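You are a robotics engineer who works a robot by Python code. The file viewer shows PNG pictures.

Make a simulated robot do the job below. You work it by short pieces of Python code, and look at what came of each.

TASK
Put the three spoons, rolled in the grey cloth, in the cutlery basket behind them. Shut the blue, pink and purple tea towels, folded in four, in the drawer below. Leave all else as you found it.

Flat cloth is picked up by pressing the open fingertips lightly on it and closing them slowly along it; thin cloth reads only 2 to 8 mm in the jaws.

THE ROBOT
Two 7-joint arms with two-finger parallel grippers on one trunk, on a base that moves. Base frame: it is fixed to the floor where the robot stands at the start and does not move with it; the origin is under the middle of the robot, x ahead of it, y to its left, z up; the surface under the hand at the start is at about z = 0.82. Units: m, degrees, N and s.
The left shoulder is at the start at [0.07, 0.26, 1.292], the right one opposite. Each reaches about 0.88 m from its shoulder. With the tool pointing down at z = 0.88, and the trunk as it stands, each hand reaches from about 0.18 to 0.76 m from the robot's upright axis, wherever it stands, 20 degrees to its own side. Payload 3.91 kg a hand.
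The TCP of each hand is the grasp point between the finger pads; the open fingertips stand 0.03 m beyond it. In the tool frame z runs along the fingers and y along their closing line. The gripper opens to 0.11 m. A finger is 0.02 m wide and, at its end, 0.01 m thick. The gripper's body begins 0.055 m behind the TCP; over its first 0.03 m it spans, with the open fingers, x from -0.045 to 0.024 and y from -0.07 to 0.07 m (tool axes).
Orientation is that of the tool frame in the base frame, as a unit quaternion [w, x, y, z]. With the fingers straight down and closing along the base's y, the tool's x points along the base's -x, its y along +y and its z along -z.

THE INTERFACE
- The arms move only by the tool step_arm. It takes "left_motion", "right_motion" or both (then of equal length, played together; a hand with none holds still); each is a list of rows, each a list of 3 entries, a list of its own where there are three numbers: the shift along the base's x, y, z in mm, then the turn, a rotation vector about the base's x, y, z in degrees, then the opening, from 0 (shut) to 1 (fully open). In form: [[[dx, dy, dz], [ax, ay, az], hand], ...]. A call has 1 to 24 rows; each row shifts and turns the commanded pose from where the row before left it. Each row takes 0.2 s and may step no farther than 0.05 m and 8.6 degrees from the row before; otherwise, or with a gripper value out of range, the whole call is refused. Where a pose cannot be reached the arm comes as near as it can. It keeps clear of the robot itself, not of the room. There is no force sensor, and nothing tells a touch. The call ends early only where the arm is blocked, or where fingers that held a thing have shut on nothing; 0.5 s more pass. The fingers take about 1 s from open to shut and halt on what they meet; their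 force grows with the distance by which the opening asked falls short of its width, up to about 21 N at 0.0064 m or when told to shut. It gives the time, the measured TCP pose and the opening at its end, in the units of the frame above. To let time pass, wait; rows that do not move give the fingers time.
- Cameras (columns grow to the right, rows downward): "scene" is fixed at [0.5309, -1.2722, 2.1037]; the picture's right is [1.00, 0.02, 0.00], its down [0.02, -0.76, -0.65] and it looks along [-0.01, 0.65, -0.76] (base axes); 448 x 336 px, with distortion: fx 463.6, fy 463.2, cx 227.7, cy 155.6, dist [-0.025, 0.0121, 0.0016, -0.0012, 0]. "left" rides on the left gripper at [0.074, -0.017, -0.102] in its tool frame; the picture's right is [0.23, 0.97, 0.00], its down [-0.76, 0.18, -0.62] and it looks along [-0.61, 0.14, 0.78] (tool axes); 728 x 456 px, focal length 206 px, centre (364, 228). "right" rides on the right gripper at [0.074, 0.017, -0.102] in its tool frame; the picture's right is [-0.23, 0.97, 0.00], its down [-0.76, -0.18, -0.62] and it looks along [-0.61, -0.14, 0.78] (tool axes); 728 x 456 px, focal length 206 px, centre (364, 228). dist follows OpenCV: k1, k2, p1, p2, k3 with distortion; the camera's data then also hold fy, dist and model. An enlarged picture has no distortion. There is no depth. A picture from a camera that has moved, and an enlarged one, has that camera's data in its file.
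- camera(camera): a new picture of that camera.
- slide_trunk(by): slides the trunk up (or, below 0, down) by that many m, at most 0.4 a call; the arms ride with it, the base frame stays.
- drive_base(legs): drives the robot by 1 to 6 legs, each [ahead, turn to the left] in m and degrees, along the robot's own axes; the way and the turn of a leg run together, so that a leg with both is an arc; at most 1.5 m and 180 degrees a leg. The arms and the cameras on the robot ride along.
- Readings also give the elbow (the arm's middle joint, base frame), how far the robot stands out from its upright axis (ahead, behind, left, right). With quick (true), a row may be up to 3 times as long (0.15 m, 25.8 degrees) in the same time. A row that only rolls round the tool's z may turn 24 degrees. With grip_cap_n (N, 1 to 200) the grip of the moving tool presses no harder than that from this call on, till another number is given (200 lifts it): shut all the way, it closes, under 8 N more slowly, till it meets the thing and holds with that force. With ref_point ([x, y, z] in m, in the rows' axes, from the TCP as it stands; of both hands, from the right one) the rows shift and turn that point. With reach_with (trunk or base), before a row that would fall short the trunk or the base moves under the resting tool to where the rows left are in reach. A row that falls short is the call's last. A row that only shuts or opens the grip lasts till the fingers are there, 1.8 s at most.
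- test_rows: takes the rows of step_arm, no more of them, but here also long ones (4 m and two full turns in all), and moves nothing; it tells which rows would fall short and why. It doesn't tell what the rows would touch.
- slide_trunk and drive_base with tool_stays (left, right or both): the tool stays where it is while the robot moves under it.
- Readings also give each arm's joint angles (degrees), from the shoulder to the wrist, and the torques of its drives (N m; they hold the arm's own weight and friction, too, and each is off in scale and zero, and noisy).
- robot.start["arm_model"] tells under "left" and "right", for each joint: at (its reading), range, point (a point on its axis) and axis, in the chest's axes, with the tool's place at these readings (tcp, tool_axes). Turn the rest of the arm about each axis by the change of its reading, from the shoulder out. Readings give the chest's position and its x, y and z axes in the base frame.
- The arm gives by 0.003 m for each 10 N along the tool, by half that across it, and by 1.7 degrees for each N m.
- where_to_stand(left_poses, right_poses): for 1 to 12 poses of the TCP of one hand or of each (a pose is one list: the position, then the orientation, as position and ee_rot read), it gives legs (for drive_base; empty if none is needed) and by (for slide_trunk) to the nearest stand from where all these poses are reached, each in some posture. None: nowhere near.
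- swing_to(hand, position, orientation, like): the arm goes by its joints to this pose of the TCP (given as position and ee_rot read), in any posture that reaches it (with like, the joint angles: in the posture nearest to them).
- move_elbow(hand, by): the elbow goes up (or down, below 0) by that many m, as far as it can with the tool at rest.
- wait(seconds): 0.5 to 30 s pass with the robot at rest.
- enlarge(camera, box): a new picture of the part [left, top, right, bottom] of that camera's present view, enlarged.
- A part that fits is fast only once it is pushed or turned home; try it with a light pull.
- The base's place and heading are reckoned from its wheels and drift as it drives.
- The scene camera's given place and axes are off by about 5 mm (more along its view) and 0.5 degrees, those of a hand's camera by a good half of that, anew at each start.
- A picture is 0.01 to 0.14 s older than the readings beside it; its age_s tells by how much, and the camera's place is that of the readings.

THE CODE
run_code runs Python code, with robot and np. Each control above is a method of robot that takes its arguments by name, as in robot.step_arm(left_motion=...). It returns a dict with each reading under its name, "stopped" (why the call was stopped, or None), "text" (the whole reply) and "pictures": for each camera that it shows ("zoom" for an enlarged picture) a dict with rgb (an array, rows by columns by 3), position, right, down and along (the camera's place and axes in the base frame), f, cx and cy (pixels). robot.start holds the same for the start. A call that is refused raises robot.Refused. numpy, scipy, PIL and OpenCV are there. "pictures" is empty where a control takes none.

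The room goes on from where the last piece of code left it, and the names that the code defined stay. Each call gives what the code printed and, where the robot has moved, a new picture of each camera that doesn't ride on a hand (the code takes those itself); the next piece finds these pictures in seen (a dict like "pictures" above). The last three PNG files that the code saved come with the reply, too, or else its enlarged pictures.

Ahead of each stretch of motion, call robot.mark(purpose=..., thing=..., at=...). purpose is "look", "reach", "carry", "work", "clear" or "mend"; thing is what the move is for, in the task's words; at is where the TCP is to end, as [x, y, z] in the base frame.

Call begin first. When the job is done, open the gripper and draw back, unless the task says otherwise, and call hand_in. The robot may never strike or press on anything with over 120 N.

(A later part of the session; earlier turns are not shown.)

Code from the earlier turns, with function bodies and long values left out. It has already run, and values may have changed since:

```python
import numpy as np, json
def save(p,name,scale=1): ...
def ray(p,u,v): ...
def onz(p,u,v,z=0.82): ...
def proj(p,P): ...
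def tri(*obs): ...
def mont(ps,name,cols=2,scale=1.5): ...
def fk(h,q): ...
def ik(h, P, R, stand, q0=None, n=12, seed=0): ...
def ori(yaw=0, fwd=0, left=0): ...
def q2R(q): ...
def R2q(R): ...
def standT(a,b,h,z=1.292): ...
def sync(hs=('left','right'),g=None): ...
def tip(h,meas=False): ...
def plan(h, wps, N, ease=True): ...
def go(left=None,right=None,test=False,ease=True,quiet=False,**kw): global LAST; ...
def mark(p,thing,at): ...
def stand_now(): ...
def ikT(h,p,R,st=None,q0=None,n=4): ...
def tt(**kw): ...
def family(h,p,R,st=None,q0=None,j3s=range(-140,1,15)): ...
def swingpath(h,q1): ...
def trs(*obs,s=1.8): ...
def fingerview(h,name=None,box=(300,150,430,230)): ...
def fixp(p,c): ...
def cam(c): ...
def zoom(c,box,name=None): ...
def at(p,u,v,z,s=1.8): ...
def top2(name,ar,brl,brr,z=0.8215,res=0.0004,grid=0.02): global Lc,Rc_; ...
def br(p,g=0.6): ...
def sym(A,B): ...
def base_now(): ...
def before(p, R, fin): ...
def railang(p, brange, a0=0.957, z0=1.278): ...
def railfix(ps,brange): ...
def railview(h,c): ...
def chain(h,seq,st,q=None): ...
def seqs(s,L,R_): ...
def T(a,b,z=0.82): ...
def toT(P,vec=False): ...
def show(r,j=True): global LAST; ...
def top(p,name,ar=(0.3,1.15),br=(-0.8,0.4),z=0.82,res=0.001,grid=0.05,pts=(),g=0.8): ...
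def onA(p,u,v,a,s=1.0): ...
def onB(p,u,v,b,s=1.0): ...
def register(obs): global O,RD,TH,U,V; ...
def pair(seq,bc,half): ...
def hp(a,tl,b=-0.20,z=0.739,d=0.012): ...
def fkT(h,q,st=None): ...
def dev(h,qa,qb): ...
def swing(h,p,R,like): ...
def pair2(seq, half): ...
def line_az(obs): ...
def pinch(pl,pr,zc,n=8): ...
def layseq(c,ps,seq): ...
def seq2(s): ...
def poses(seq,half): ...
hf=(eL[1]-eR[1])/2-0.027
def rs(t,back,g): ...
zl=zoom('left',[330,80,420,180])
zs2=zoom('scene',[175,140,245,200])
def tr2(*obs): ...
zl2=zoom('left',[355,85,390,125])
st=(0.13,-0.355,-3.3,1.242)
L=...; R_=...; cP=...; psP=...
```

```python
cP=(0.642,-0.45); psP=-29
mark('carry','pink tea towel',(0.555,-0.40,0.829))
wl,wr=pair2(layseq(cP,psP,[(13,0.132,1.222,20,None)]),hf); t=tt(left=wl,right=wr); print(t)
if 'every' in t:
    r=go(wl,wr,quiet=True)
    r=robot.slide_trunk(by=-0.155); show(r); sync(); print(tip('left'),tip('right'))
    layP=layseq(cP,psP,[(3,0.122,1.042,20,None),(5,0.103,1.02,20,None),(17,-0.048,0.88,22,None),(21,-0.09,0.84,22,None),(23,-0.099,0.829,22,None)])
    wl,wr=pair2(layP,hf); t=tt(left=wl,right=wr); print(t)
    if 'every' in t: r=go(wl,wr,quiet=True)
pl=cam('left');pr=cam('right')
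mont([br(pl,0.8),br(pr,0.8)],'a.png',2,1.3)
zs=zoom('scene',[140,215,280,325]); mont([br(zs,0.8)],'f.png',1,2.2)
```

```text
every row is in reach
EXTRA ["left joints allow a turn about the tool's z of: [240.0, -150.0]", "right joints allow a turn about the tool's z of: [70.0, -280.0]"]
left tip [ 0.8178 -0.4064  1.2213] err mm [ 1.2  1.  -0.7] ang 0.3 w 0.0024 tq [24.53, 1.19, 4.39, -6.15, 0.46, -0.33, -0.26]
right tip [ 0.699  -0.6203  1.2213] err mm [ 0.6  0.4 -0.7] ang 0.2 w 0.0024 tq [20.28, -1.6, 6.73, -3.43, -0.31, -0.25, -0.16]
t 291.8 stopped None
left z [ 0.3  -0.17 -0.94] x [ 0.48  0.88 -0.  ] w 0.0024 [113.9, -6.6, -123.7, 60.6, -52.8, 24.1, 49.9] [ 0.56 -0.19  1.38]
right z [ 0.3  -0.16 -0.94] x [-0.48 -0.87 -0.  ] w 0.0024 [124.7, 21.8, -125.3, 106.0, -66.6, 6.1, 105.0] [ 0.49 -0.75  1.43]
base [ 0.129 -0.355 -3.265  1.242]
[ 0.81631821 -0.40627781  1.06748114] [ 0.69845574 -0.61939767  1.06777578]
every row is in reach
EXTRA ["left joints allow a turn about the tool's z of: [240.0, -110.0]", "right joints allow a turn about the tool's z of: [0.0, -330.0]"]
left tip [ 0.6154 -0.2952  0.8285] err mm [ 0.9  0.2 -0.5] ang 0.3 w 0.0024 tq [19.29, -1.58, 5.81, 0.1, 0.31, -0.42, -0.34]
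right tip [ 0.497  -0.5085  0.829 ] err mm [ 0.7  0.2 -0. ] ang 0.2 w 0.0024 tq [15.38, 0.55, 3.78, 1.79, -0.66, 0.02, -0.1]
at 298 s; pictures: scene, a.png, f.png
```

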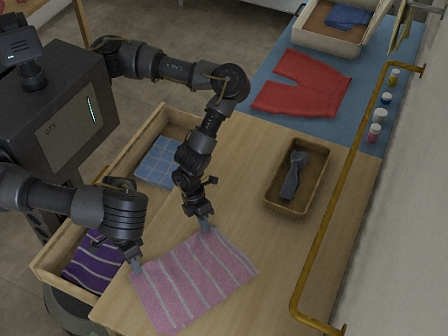

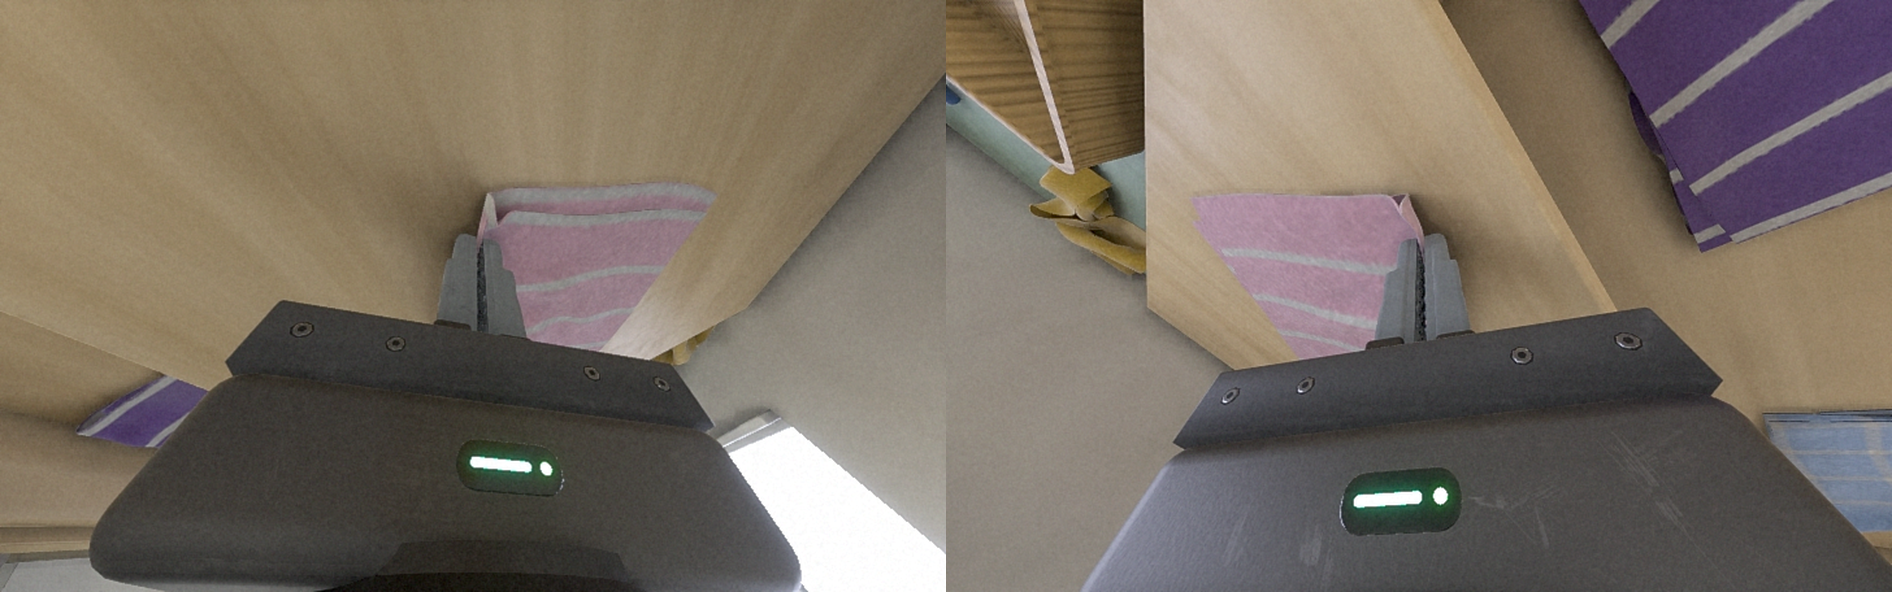

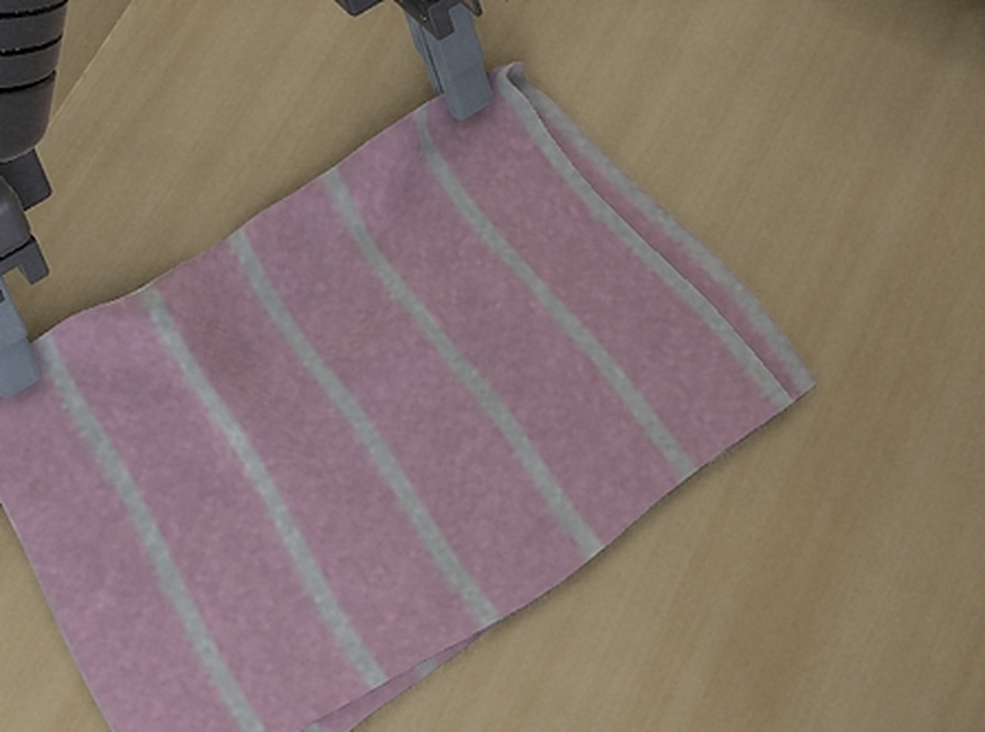

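```python
mark('work','pink tea towel',(0.606,-0.29,0.83))
wl,wr=pair2(layseq(cP,psP,[(3,-0.096,0.832,9,0.024),(6,-0.089,0.829,-4,0.028),(8,-0.089,0.8222,-4,None),(9,-0.0895,0.8220,-4,None),(14,-0.108,0.8220,-4,None),(16,-0.110,0.829,-4,None)]),hf)
t=tt(left=wl); print(t)
if 'every' in t: r=go(wl,None,quiet=True,ease=False)
pl=cam('left');pr=cam('right')
mont([br(pl,0.8),br(pr,0.8)],'a.png',2,1.3)
zs=zoom('scene',[130,215,280,336]); mont([br(zs,0.8)],'f.png',1,2.2)
```

```text
every row is in reach
EXTRA ["left joints allow a turn about the tool's z of: [240.0, -110.0]"]
left tip [ 0.6053 -0.2901  0.8281] err mm [ 0.4 -0.1 -0.9] ang 0.3 w 0.0276 tq [21.66, -1.82, 6.17, -2.83, -0.15, 0.0, -0.38]
at 301 s; pictures: scene, a.png, f.png
```

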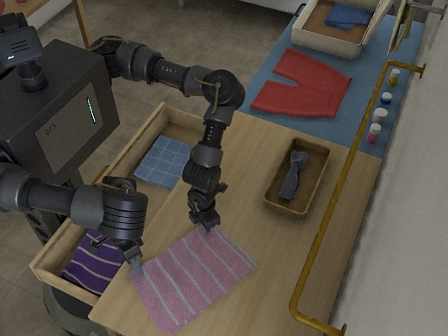

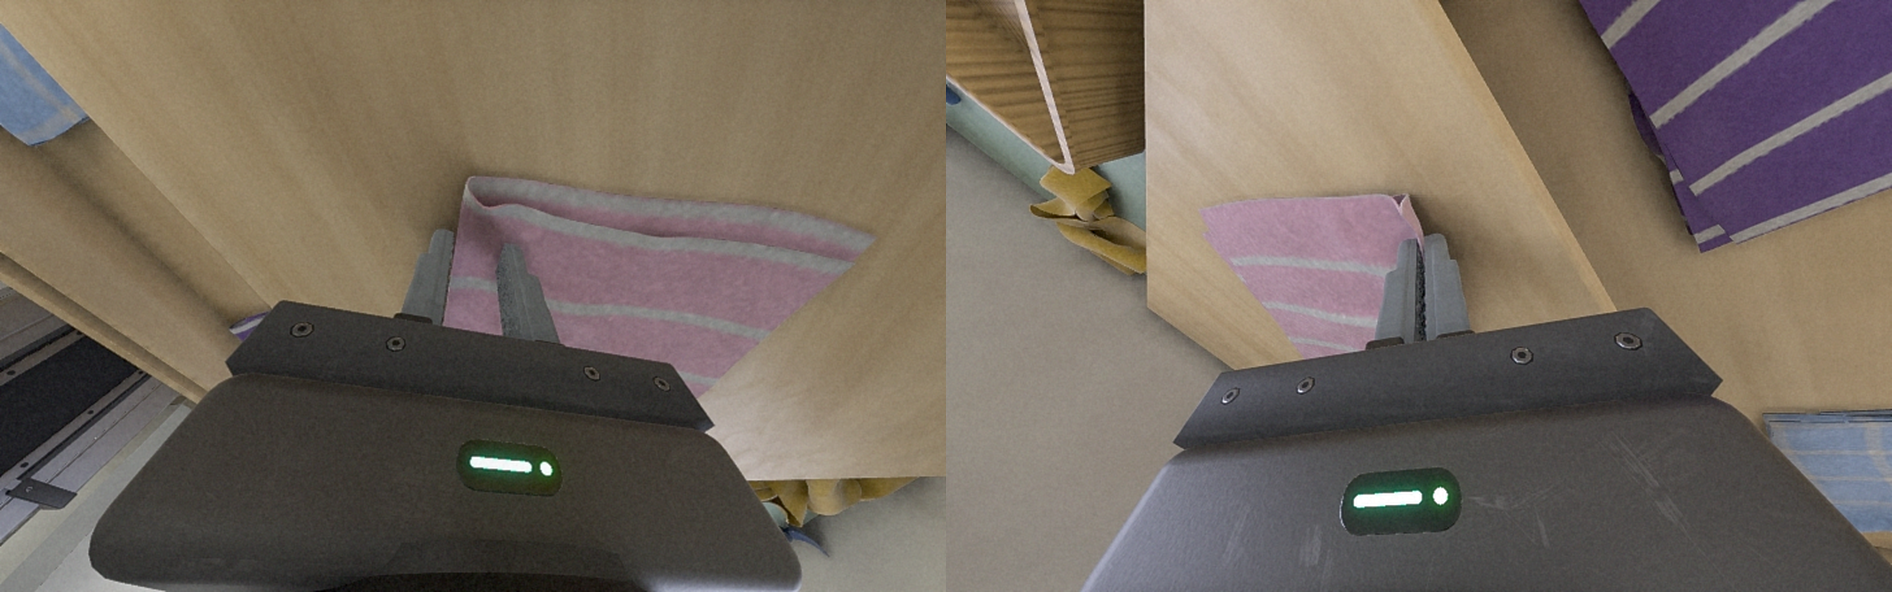

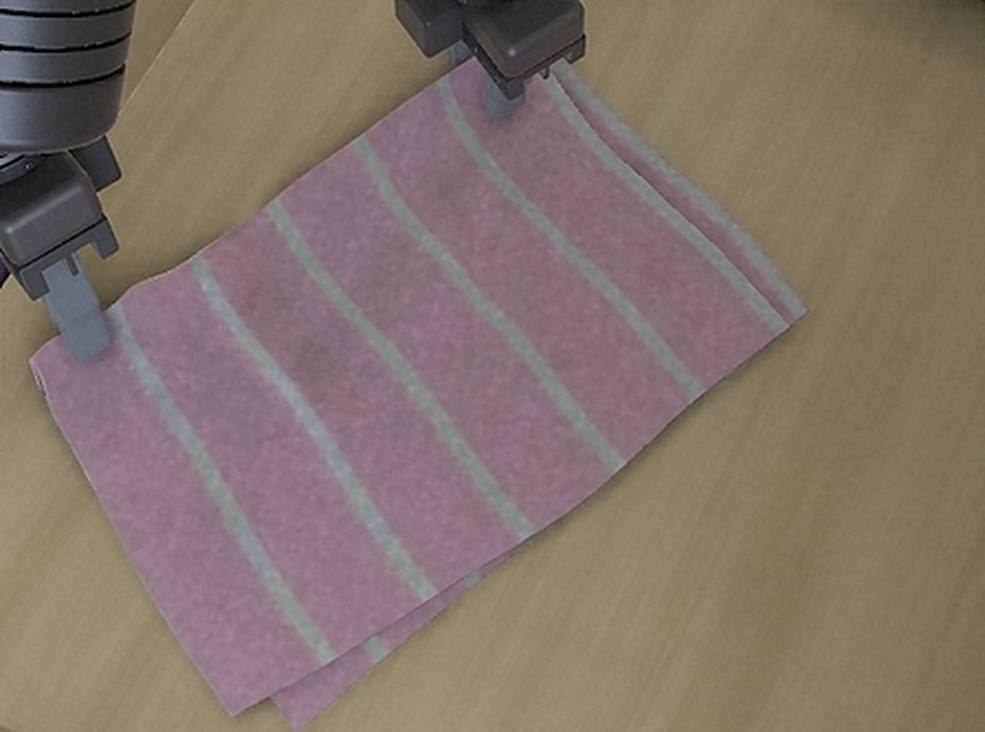

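```python
C={'spL':at(pl,472,177,0.826,1.3),'farL_low':at(pl,876,237,0.8212,1.3),'farL_up':at(pl,848,270,0.8225,1.3),'farR_up':at(pr,1200-946,209,0.8225,1.3),'farR_low':at(pr,1204-946,240,0.8212,1.3),'spR':at(pr,1408-946,194,0.833,1.3)}
for k,v in C.items(): print(k,v)
S={'farL_low':at(zs,806,312,0.821,2.2),'farL_up':at(zs,786,328,0.8225,2.2),'farR_up':at(zs,232,715,0.8225,2.2),'farR_low':at(zs,298,731,0.821,2.2),'spR':at(zs,30,360,0.833,2.2),'spMid':at(zs,272,200,0.829,2.2),'farMid':at(zs,530,535,0.8225,2.2)}
for k,v in S.items(): print('scene',k,v)
A=top(pl,None,(0.42,0.85),(-0.70,-0.20),0.822,0.0006); B=top(pr,None,(0.42,0.85),(-0.70,-0.20),0.822,0.0006); Cc=top(zs,None,(0.42,0.85),(-0.70,-0.20),0.822,0.0006)
mont([A,B],'h.png',2,1.0); mont([Cc],'i.png',1,1.0)
```

```text
spL [ 0.6147 -0.2511  0.826 ]
farL_low [ 0.8051 -0.3336  0.8212]
farL_up [ 0.8003 -0.3519  0.8225]
farR_up [ 0.6446 -0.6328  0.8225]
farR_low [ 0.6855 -0.624   0.8212]
spR [ 0.4787 -0.5388  0.833 ]
scene farL_low [ 0.812  -0.3173  0.821 ]
scene farL_up [ 0.8067 -0.3303  0.8225]
scene farR_up [ 0.6563 -0.6145  0.8225]
scene farR_low [ 0.6866 -0.6074  0.821 ]
scene spR [ 0.4809 -0.5115  0.833 ]
scene spMid [ 0.5416 -0.3821  0.829 ]
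scene farMid [ 0.74   -0.4806  0.8225]
at 301 s; pictures: h.png, i.png
```

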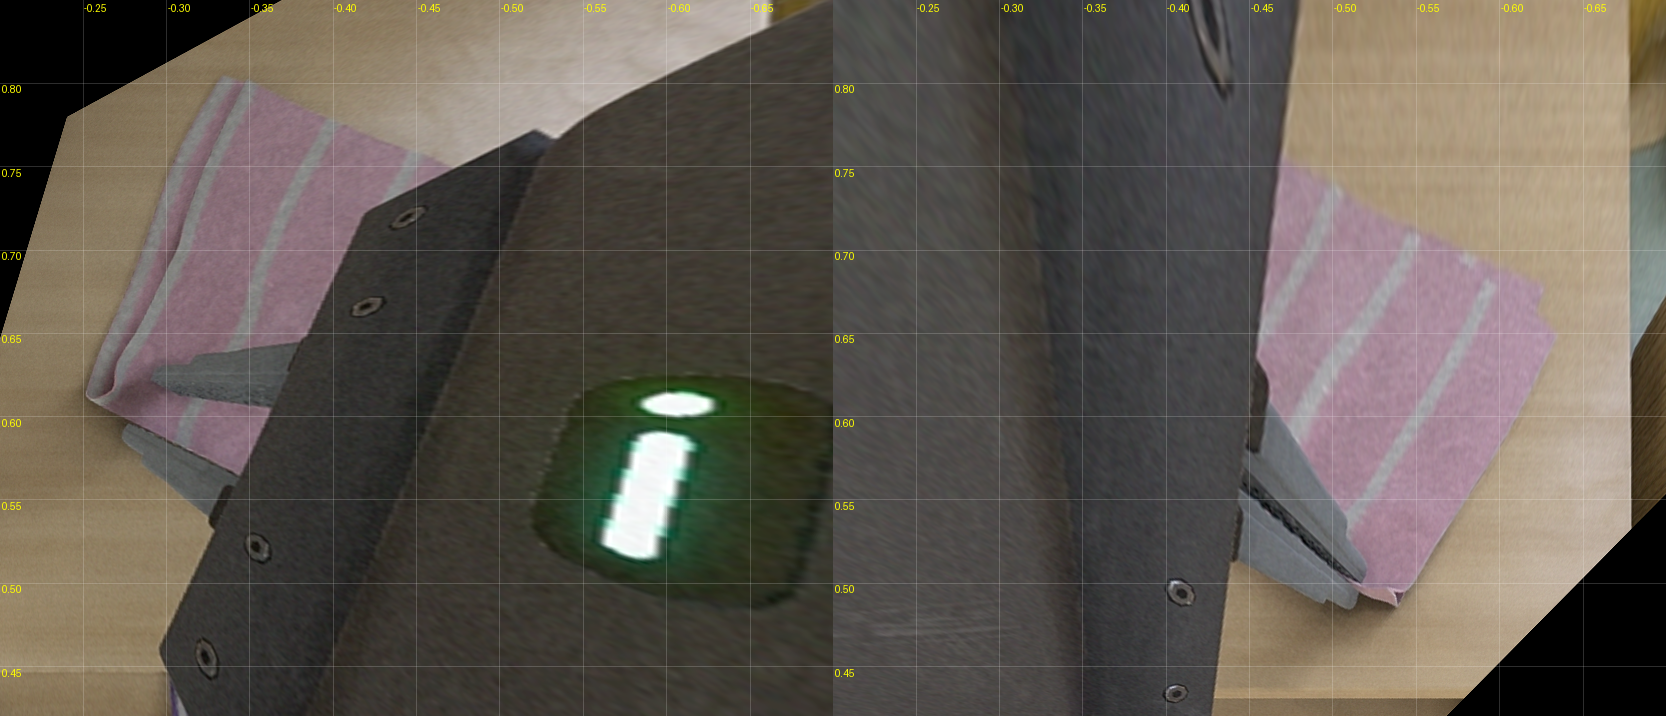

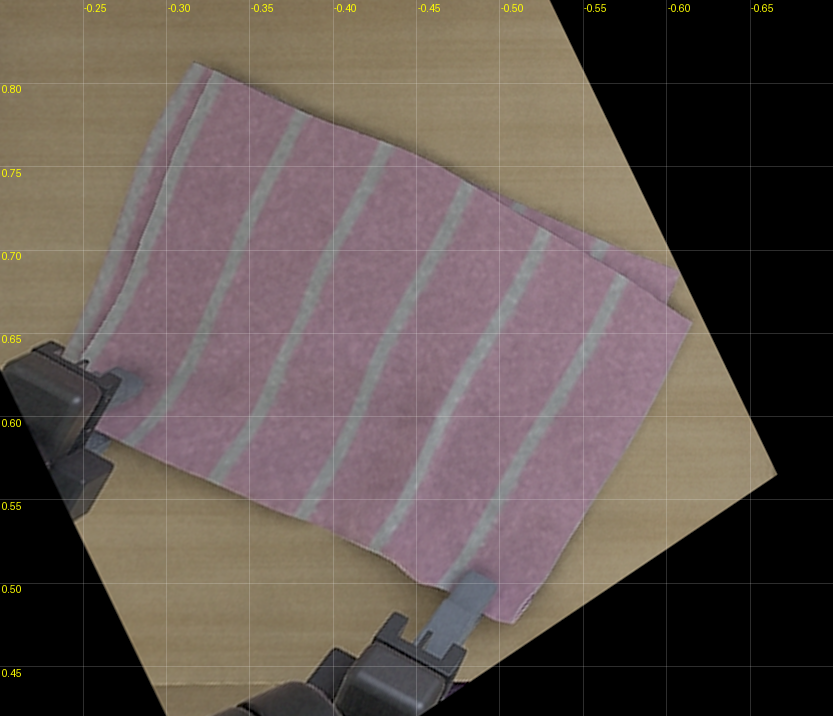

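```python
m0=np.array([0.548,-0.396]); m1=np.array([0.738,-0.487]); dn=(m1-m0)/np.linalg.norm(m1-m0)
pL=m0+0.016*dn; pR=m1-0.013*dn; cM=(pL+pR)/2; hM=np.linalg.norm(pR-pL)/2; psM=np.degrees(np.arctan2(dn[1],dn[0]))+90; print(pL,pR,hM,psM)
wl,_=pair2(layseq(cP,psP,[(3,-0.116,0.842,-3,0.03),(7,-0.118,0.874,0,0.035)]),hf)
_,wr=pair2(layseq(cP,psP,[(2,-0.103,0.832,21,0.02),(5,-0.128,0.839,16,None),(7,-0.128,0.872,11,None)]),hf)
a,b=pair2([(13,0.575,-0.412,0.89,4,4,0.04,0,0)],0.118); wl+=a; wr+=b
a,b=pair2([(20,0.625,-0.432,0.88,42,0,0.045,2,2)],0.105); wl+=a; wr+=b
a,b=pair2([(24,cM[0],cM[1],0.85,psM,0,0.045,3,4)],hM); wl+=a; wr+=b
t=tt(left=wl,right=wr); print(t)
mark('reach','pink tea towel',(cM[0],cM[1],0.82))
if 'every' in t: r=go(wl,wr)
pl=cam('left');pr=cam('right')
mont([br(pl,0.8),br(pr,0.8)],'a.png',2,1.3)
A=top(pl,None,(0.42,0.85),(-0.70,-0.20),0.823,0.0006,pts=[pL,pR]); B=top(pr,None,(0.42,0.85),(-0.70,-0.20),0.823,0.0006,pts=[pL,pR])
mont([A,B],'h.png',2,1.0)
```

```text
[ 0.56243029 -0.40291135] [ 0.72627539 -0.48138453] 0.09083399261397049 64.40803197569736
every row is in reach
EXTRA ["left joints allow a turn about the tool's z of: [350.0, 0.0]", "right joints allow a turn about the tool's z of: [190.0, -180.0]"]
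t 306.5 stopped None
left z [ 0.05 -0.02 -1.  ] x [-0.9   0.43 -0.05] w 0.0435 [90.3, -5.6, -111.8, 96.5, -68.0, -5.0, 168.9] [ 0.58 -0.18  1.23]
right z [-0.06  0.03 -1.  ] x [ 0.9  -0.43 -0.06] w 0.0456 [93.8, 0.8, -127.2, 62.7, -57.7, 23.1, -1.1] [ 0.57 -0.62  1.25]
base [ 0.129 -0.355 -3.265  1.242]
left tip [ 0.5628 -0.4029  0.8488] err mm [ 0.3  0.  -1.2] ang 0.4 w 0.0435 tq [20.52, -2.19, 6.27, -1.99, -0.3, -0.17, -0.2]
right tip [ 0.7271 -0.4818  0.8492] err mm [ 0.8 -0.4 -0.8] ang 0.5 w 0.0456 tq [24.8, 0.75, 6.08, -2.62, 0.0, 0.0, -0.11]
at 307 s; pictures: scene, a.png, h.png
```

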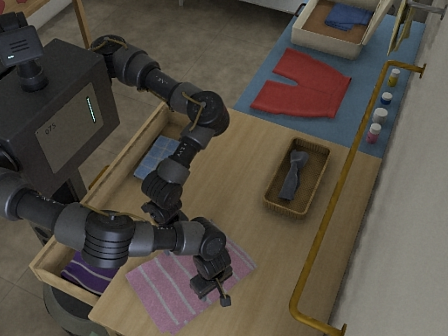

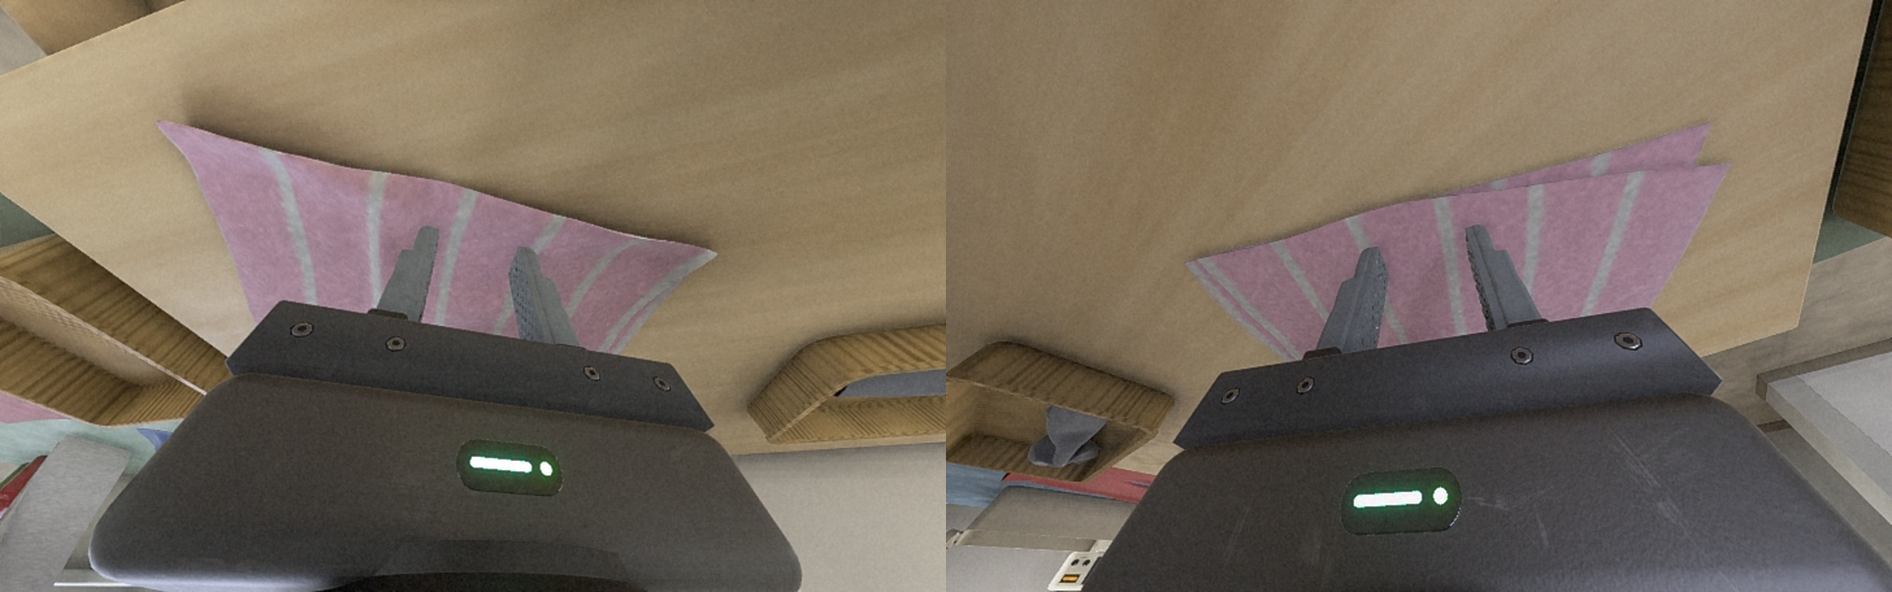

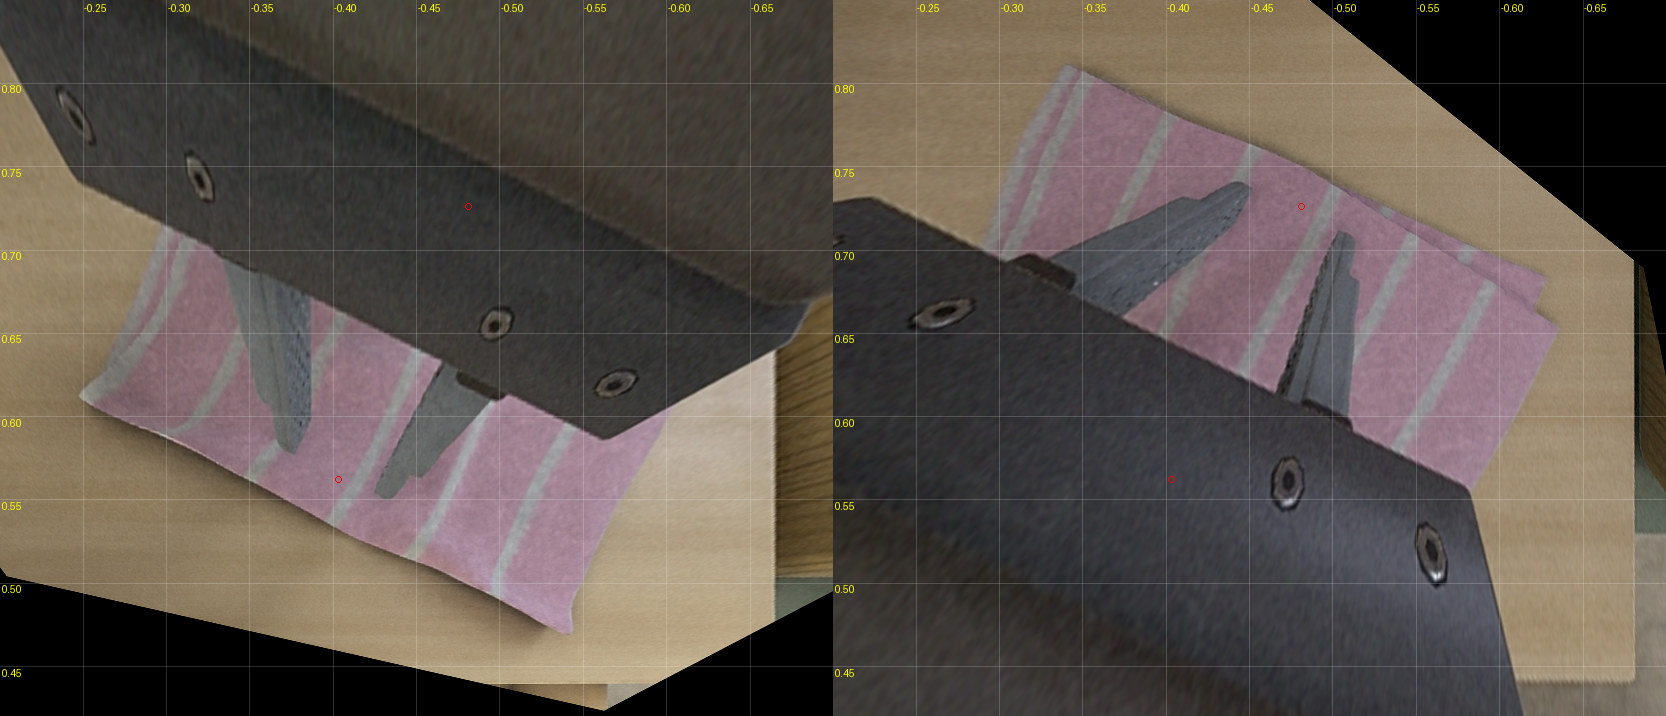

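```python
pL=np.array([0.560,-0.4043]); pR=np.array([0.732,-0.483]); cM=(pL+pR)/2; hM=np.linalg.norm(pR-pL)/2; d_=pR-pL; psM=np.degrees(np.arctan2(d_[1],d_[0]))+90; print(hM,psM)
psM=64.4
seq=[(4,*cM,0.828,psM,0,0.045,1,1),(6,*cM,0.8203,psM,0,None,1,1),(7,*cM,0.8202,psM,0,None,1,1),(17,*cM,0.8199,psM,0,0.0,1,1),(19,*cM,0.8202,psM,0,0.0,1,1)]
wl,wr=pair2(seq,hM); t=tt(left=wl,right=wr); print(t)
mark('reach','pink tea towel',(cM[0],cM[1],0.82))
if 'every' in t: r=go(wl,wr,quiet=True,ease=False)
zl=zoom('left',[290,120,440,260]); zr=zoom('right',[290,120,440,260])
mont([br(zl,0.8),br(zr,0.8)],'d.png',2,1.2)
```

```text
0.09457495704466375 65.41315076930542
every row is in reach
EXTRA ["left joints allow a turn about the tool's z of: [350.0, -10.0]", "right joints allow a turn about the tool's z of: [190.0, -180.0]"]
left tip [ 0.5613 -0.403   0.8223] err mm [ 0.6 -0.2  2.1] ang 0.2 w 0.0093 tq [17.76, -1.79, 5.26, -0.58, 0.18, 0.1, -0.28]
right tip [ 0.7324 -0.4838  0.8228] err mm [1.1 0.7 2.6] ang 0.3 w 0.0045 tq [20.0, 0.28, 3.69, -1.47, -0.43, 0.01, -0.17]
at 313 s; pictures: scene, d.png
```

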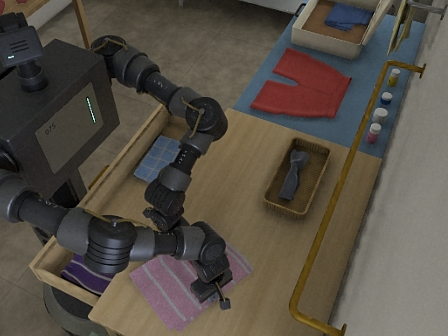

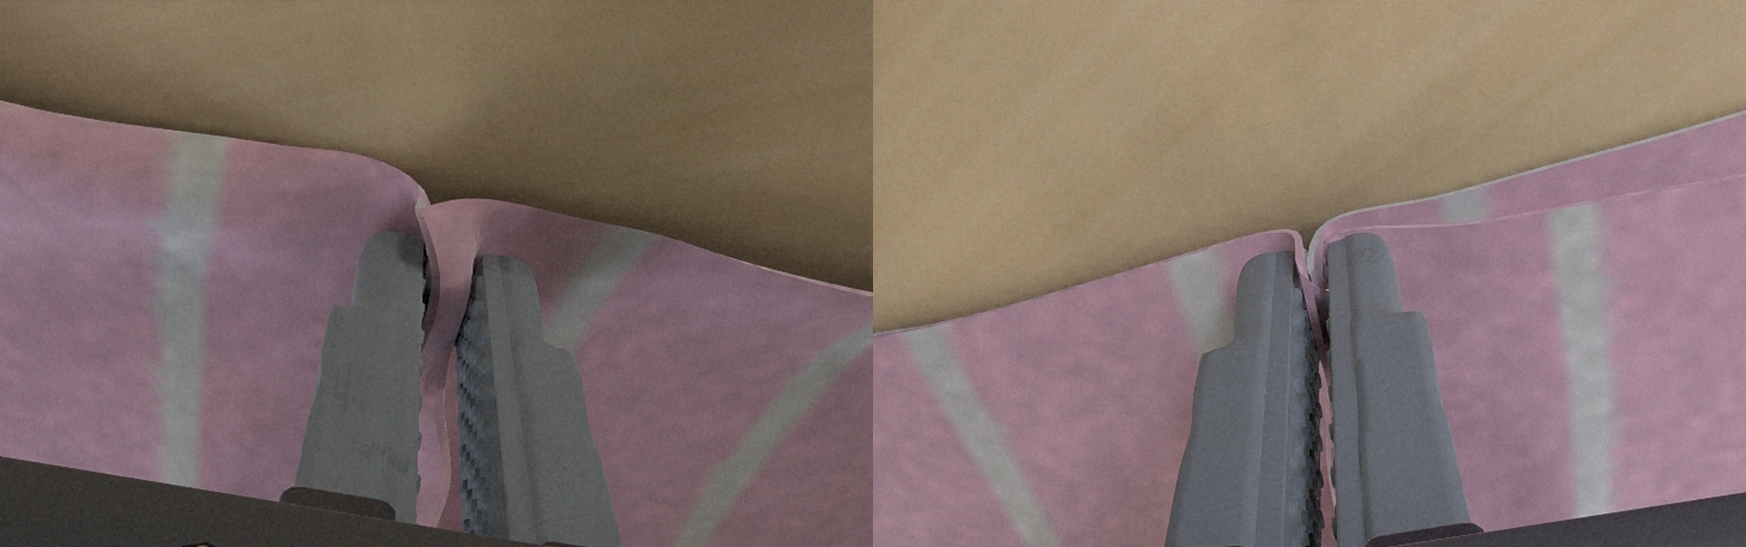

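```python
mark('work','pink tea towel',(0.62,-0.44,0.995))
wl,wr=pair2([(3,*cM,0.825,psM,0,0.0,1,1),(8,*cM,0.865,psM-1,0,0.0,1,1)],hM)
r=go(wl,wr,quiet=True)
if min(r['left_grip_width'],r['right_grip_width'])>0.003:
    wl,wr=pair2([(6,cM[0],cM[1],0.945,psM-6,0,0.0,1,1),(10,cM[0]-0.005,cM[1],0.99,psM-13,0,0.0,1,1)],hM)
    t=tt(left=wl,right=wr); print(t)
    if 'every' in t: r=go(wl,wr,quiet=True)
pl=cam('left');pr=cam('right')
mont([br(pl,0.8),br(pr,0.8)],'a.png',2,1.3)
```

```text
EXTRA ["left joints allow a turn about the tool's z of: [270.0, 0.0]", "right joints allow a turn about the tool's z of: [180.0, -180.0]"]
left tip [ 0.5623 -0.4015  0.8648] err mm [ 0.9 -0.2 -0.2] ang 0.1 w 0.0036 tq [20.06, -1.02, 6.82, -1.41, -0.02, 0.09, -0.22]
right tip [ 0.7315 -0.4855  0.8647] err mm [ 1.   0.5 -0.3] ang 0.2 w 0.0042 tq [25.08, 0.63, 5.96, -2.61, -0.16, -0.02, -0.16]
every row is in reach
EXTRA ["left joints allow a turn about the tool's z of: [340.0, -10.0]", "right joints allow a turn about the tool's z of: [160.0, -200.0]"]
left tip [ 0.568  -0.3851  0.9891] err mm [ 0.9 -0.4 -0.9] ang 0.1 w 0.0033 tq [18.74, -0.32, 6.31, -3.61, -0.14, 0.02, -0.28]
right tip [ 0.7158 -0.5029  0.9887] err mm [ 0.9 -0.2 -1.3] ang 0.4 w 0.0042 tq [23.97, 0.54, 6.71, -3.21, -0.06, -0.2, -0.15]
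at 319 s; pictures: scene, a.png
```

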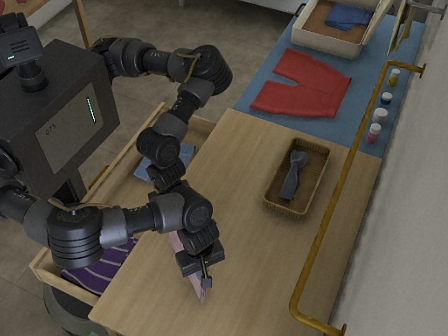

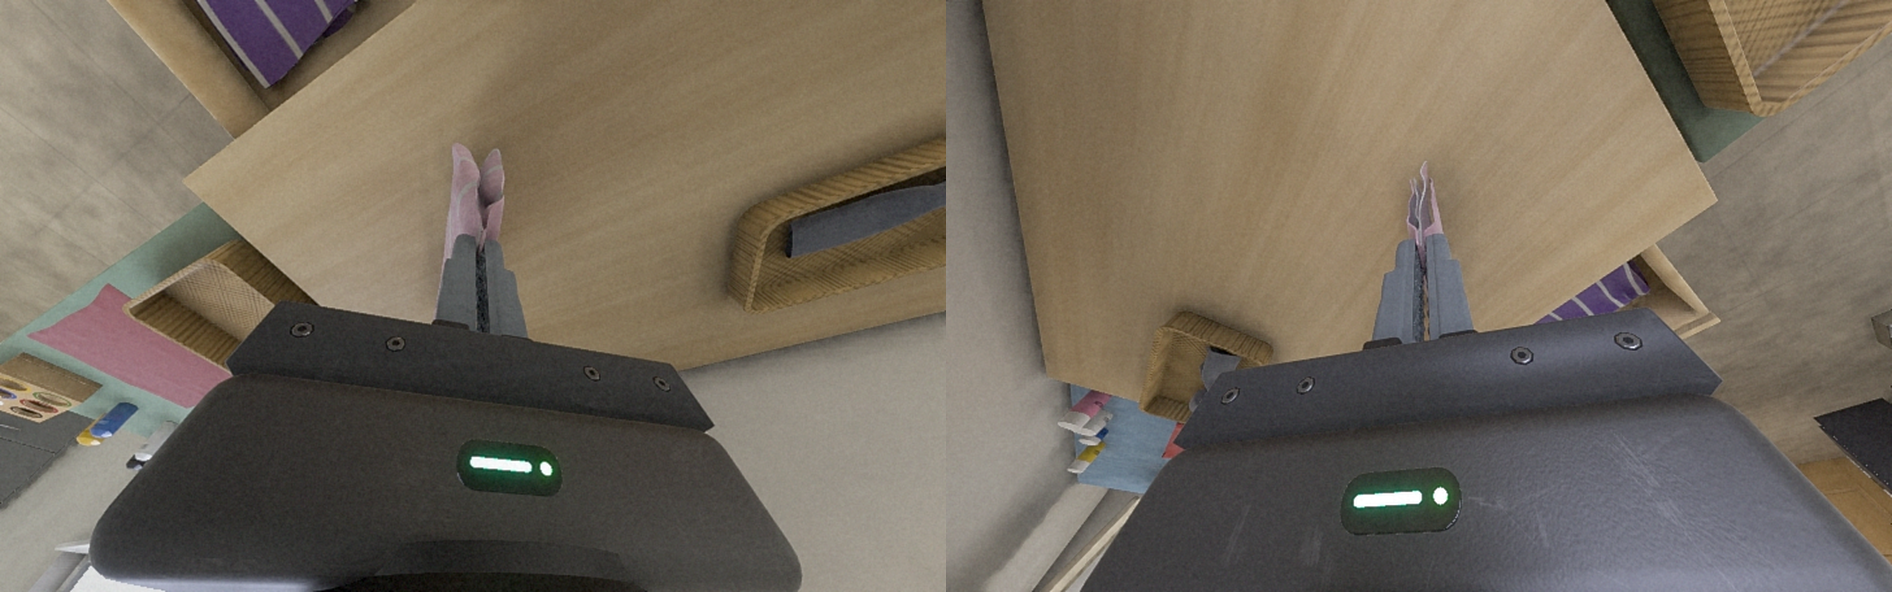

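```python
mark('carry','pink tea towel',(0.26,-0.255,0.713))
wl,wr=pair2([(8,0.59,-0.41,0.997,20,0,0.0,1,4),(18,0.505,-0.355,0.997,-16.5,0,0.0,0,9)],hM)
t=tt(left=wl,right=wr); print(t)
if 'every' in t:
    r=go(wl,wr,quiet=True)
    r=robot.drive_base(legs=[[-0.052,16.5]]); show(r); sync(); print(tip('left'),tip('right'))
pl=cam('left');pr=cam('right')
mont([br(pl,0.8),br(pr,0.8)],'a.png',2,1.3)
A=top(pl,None,(0.1,0.55),(-0.65,0.15),0.705,0.001); B=top(pr,None,(0.1,0.55),(-0.65,0.15),0.705,0.001)
mont([A,B],'h.png',2,1.15)
```

```text
every row is in reach
EXTRA ["left joints allow a turn about the tool's z of: [270.0, -70.0]", "right joints allow a turn about the tool's z of: [30.0, -300.0]"]
left tip [ 0.533  -0.2647  0.997 ] err mm [ 1.1 -0.4  0. ] ang 0.3 w 0.0033 tq [18.09, -1.55, 5.67, -3.37, -0.41, -0.17, -0.29]
right tip [ 0.4785 -0.4457  0.9965] err mm [ 0.3  0.  -0.5] ang 0.4 w 0.0042 tq [16.61, 1.02, 6.49, -1.44, 0.0, 0.19, -0.12]
t 325.6 stopped None
left z [ 0.  0. -1.] x [-0.  1.  0.] w 0.0033 [113.7, 15.1, -110.0, 127.6, -65.7, 10.2, 96.9] [0.4  0.06 1.38]
right z [ 0.    0.15 -0.99] x [ 0.01 -0.99 -0.15] w 0.0042 [107.7, 14.6, -100.1, 137.6, -67.6, 0.9, 136.3] [ 0.57 -0.57  1.35]
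base [ 0.077 -0.359 13.635  1.242]
[ 0.4368008  -0.15591689  0.9969    ] [ 0.43778471 -0.3449447   0.99615768]
at 327 s; pictures: scene, a.png, h.png
```

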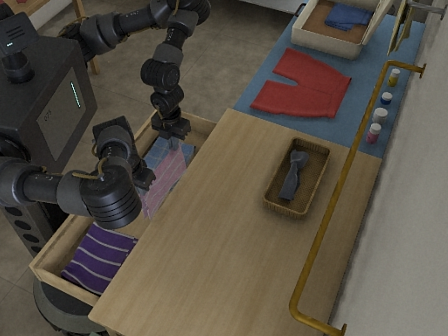

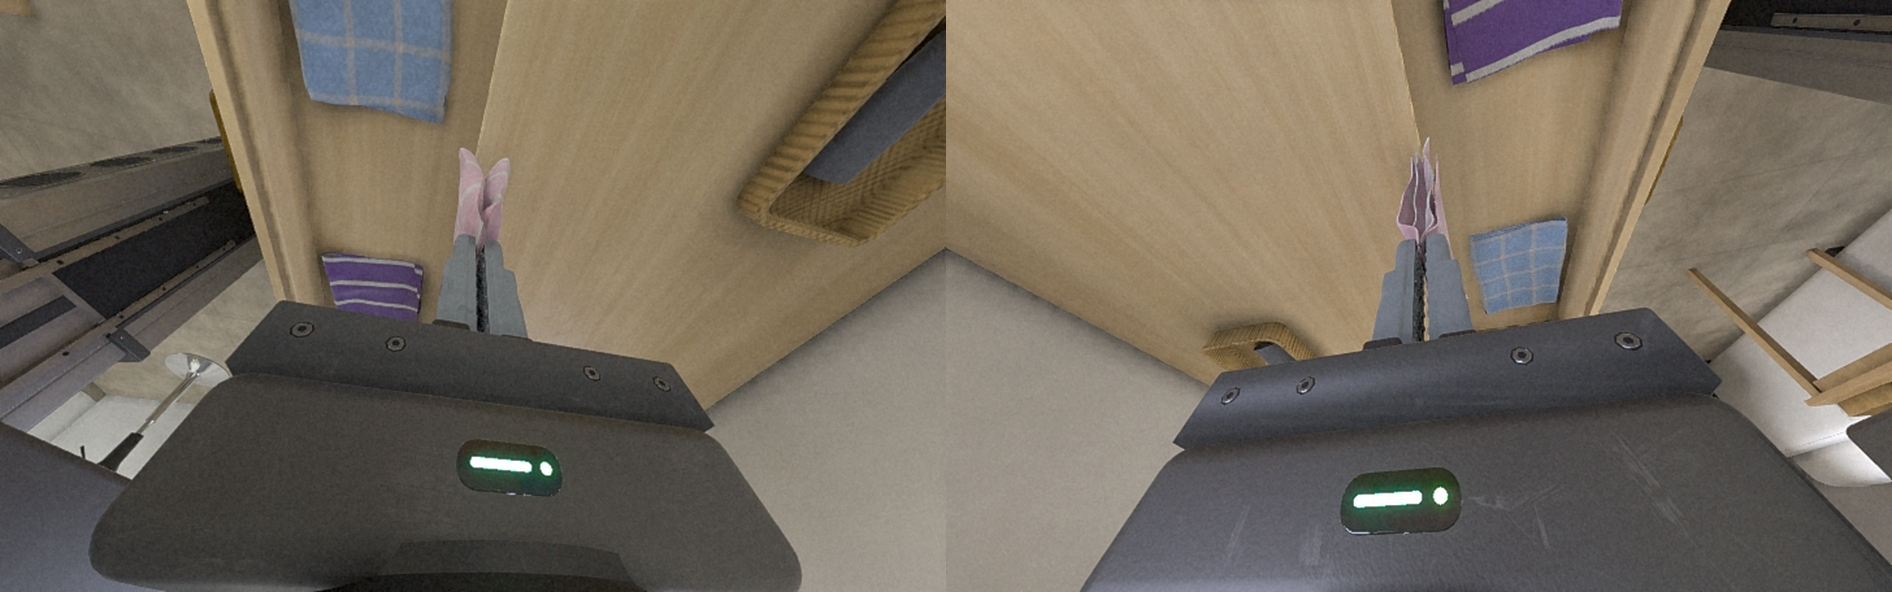

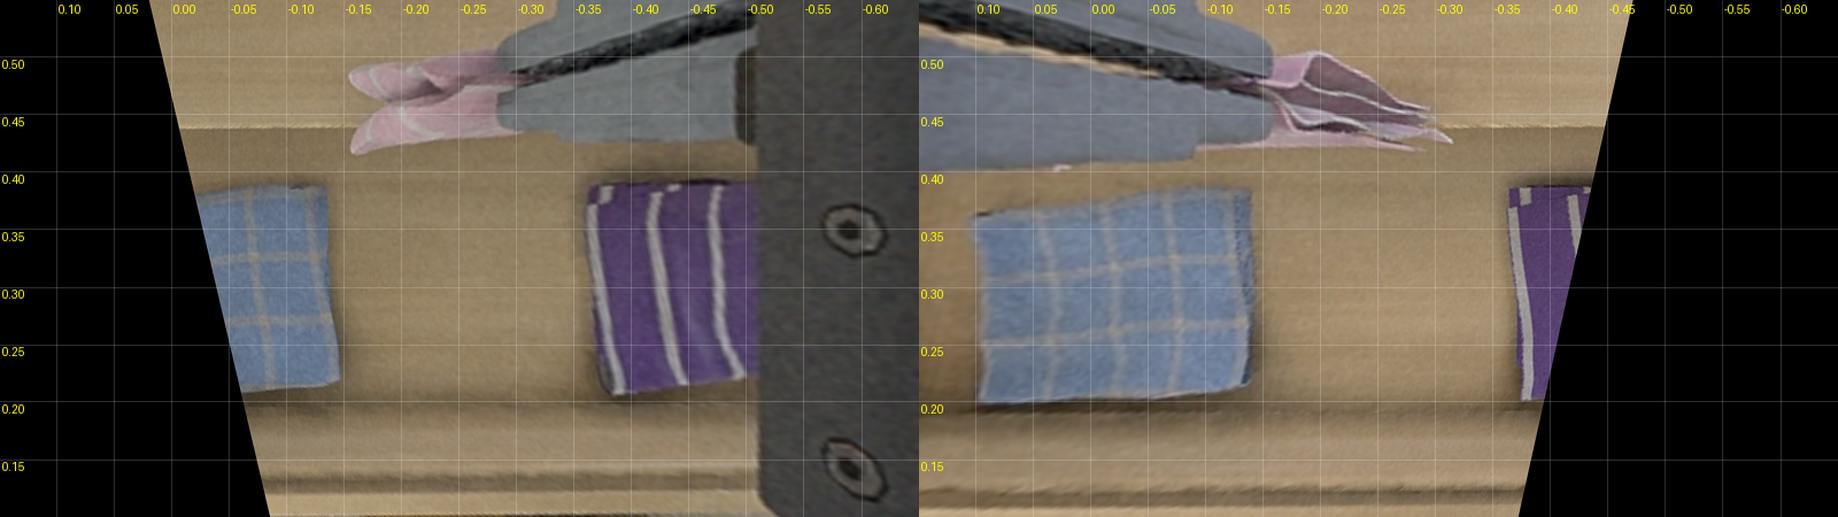

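```python
bcP=-0.256
layD=[(3,0.418,bcP+0.003,0.975,0,0,None,0,9),(8,0.405,bcP,0.885,0,0,None,0,10),(10,0.403,bcP,0.86,0,0,None,0,10),(12,0.39,bcP,0.84,0,0,None,0,10),(20,0.285,bcP,0.74,0,3,None,0,11),(22,0.264,bcP,0.718,0,4,None,0,11),(24,0.255,bcP,0.714,0,2,None,0,11)]
wl,wr=pair2(layD,hM); t=tt(left=wl,right=wr); print(t)
mark('carry','pink tea towel',(0.255,bcP,0.714))
if 'every' in t: r=go(wl,wr)
pl=cam('left');pr=cam('right')
mont([br(pl,0.8),br(pr,0.8)],'a.png',2,1.3)
zs=zoom('scene',[60,130,210,290]); mont([br(zs,0.8)],'f.png',1,2.0)
```

```text
every row is in reach
EXTRA ["left joints allow a turn about the tool's z of: [280.0, -60.0]", "right joints allow a turn about the tool's z of: [20.0, -320.0]"]
t 333.6 stopped None
left z [ 0.03 -0.   -1.  ] x [ 0.  1. -0.] w 0.0033 [66.8, 6.5, -133.0, 128.7, -68.0, -47.6, 108.4] [0.41 0.01 1.07]
right z [ 0.04  0.19 -0.98] x [ 0.   -0.98 -0.19] w 0.0042 [60.0, -10.3, -131.7, 124.5, -74.0, -54.7, 151.8] [ 0.48 -0.43  1.04]
base [ 0.077 -0.36  13.635  1.241]
left tip [ 0.2559 -0.1622  0.714 ] err mm [ 0.9 -0.8  0. ] ang 0.1 w 0.0033 tq [14.17, -1.76, 2.21, 2.26, -0.5, 0.08, -0.4]
right tip [ 0.255  -0.3516  0.7137] err mm [ 0.  -1.1 -0.3] ang 0.1 w 0.0042 tq [10.41, -3.46, 4.28, 4.8, -0.2, 0.19, -0.12]
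at 334 s; pictures: scene, a.png, f.png
```

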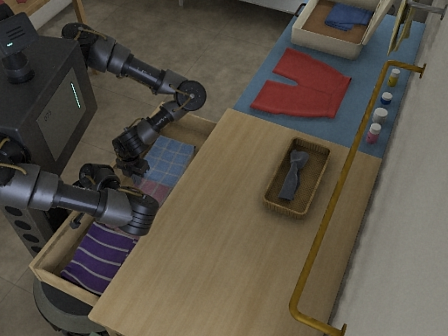

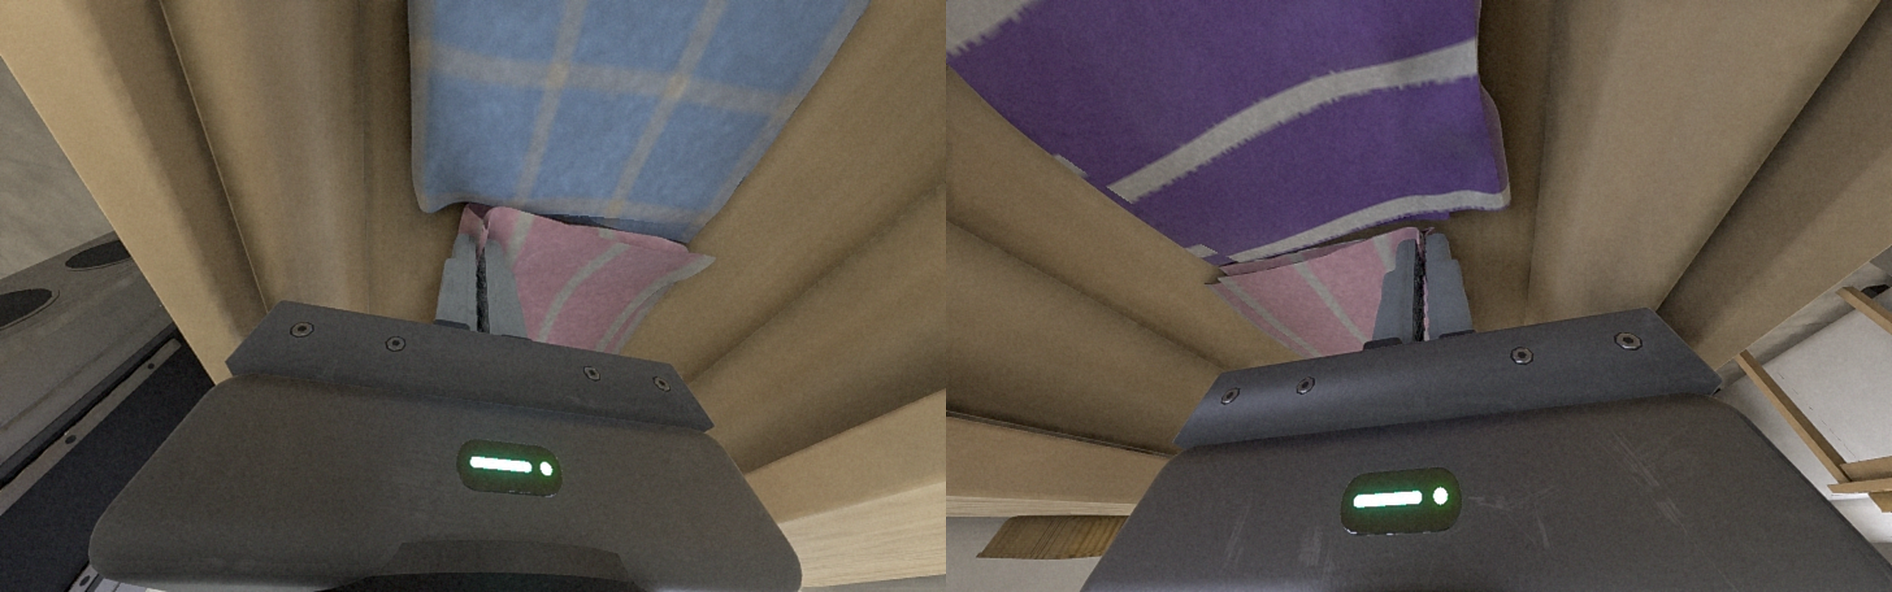

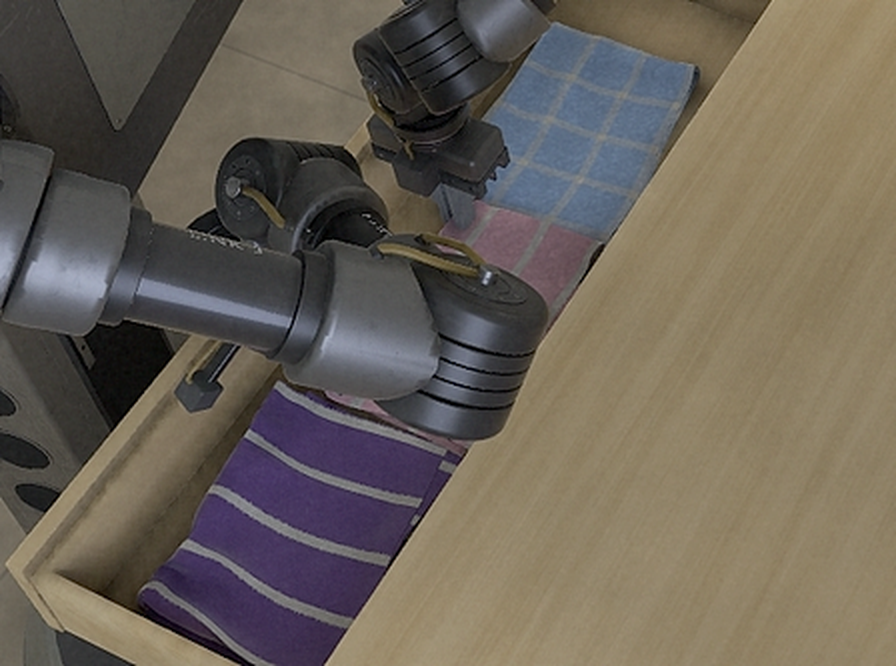

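```python
relP=[(2,0.250,bcP,0.716,0,0,0.018,0,11),(5,0.232,bcP,0.723,0,-5,None,0,11),(8,0.242,bcP,0.768,0,-3,None,0,12)]
wl,wr=pair2(relP,hM); t=tt(left=wl,right=wr); print(t)
mark('clear','pink tea towel',(0.242,bcP,0.85))
if 'every' in t:
    r=go(wl,wr,quiet=True)
    r=robot.slide_trunk(by=0.085); show(r); sync(); print(tip('left'),tip('right'))
pl=cam('left');pr=cam('right')
mont([br(pl,0.8),br(pr,0.8)],'a.png',2,1.3)
A=top(pl,None,(0.1,0.55),(-0.65,0.15),0.705,0.001); B=top(pr,None,(0.1,0.55),(-0.65,0.15),0.705,0.001)
mont([A,B],'h.png',2,1.15)
```

```text
every row is in reach
EXTRA ["left joints allow a turn about the tool's z of: [290.0, -50.0]", "right joints allow a turn about the tool's z of: [10.0, -330.0]"]
left tip [ 0.2424 -0.1618  0.7674] err mm [ 0.4 -0.4 -0.6] ang 0.2 w 0.0183 tq [14.99, -4.02, 2.58, 2.15, -0.11, 0.02, -0.28]
right tip [ 0.2425 -0.3524  0.7675] err mm [ 0.5 -1.8 -0.5] ang 0.3 w 0.0183 tq [12.23, -3.89, 4.91, 3.91, 0.04, -0.03, -0.11]
t 337.5 stopped None
left z [-0.06  0.   -1.  ] x [0. 1. 0.] w 0.0183 [74.1, 3.4, -131.0, 138.2, -70.6, -38.6, 119.0] [ 0.43 -0.01  1.2 ]
right z [-0.05  0.21 -0.98] x [-0.   -0.98 -0.21] w 0.0183 [67.0, -12.7, -128.4, 134.8, -74.4, -49.6, 160.5] [ 0.5  -0.41  1.17]
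base [ 0.078 -0.36  13.635  1.326]
[ 0.24278117 -0.16151037  0.85214631] [ 0.24269092 -0.35180873  0.85151206]
at 337 s; pictures: scene, a.png, h.png
```

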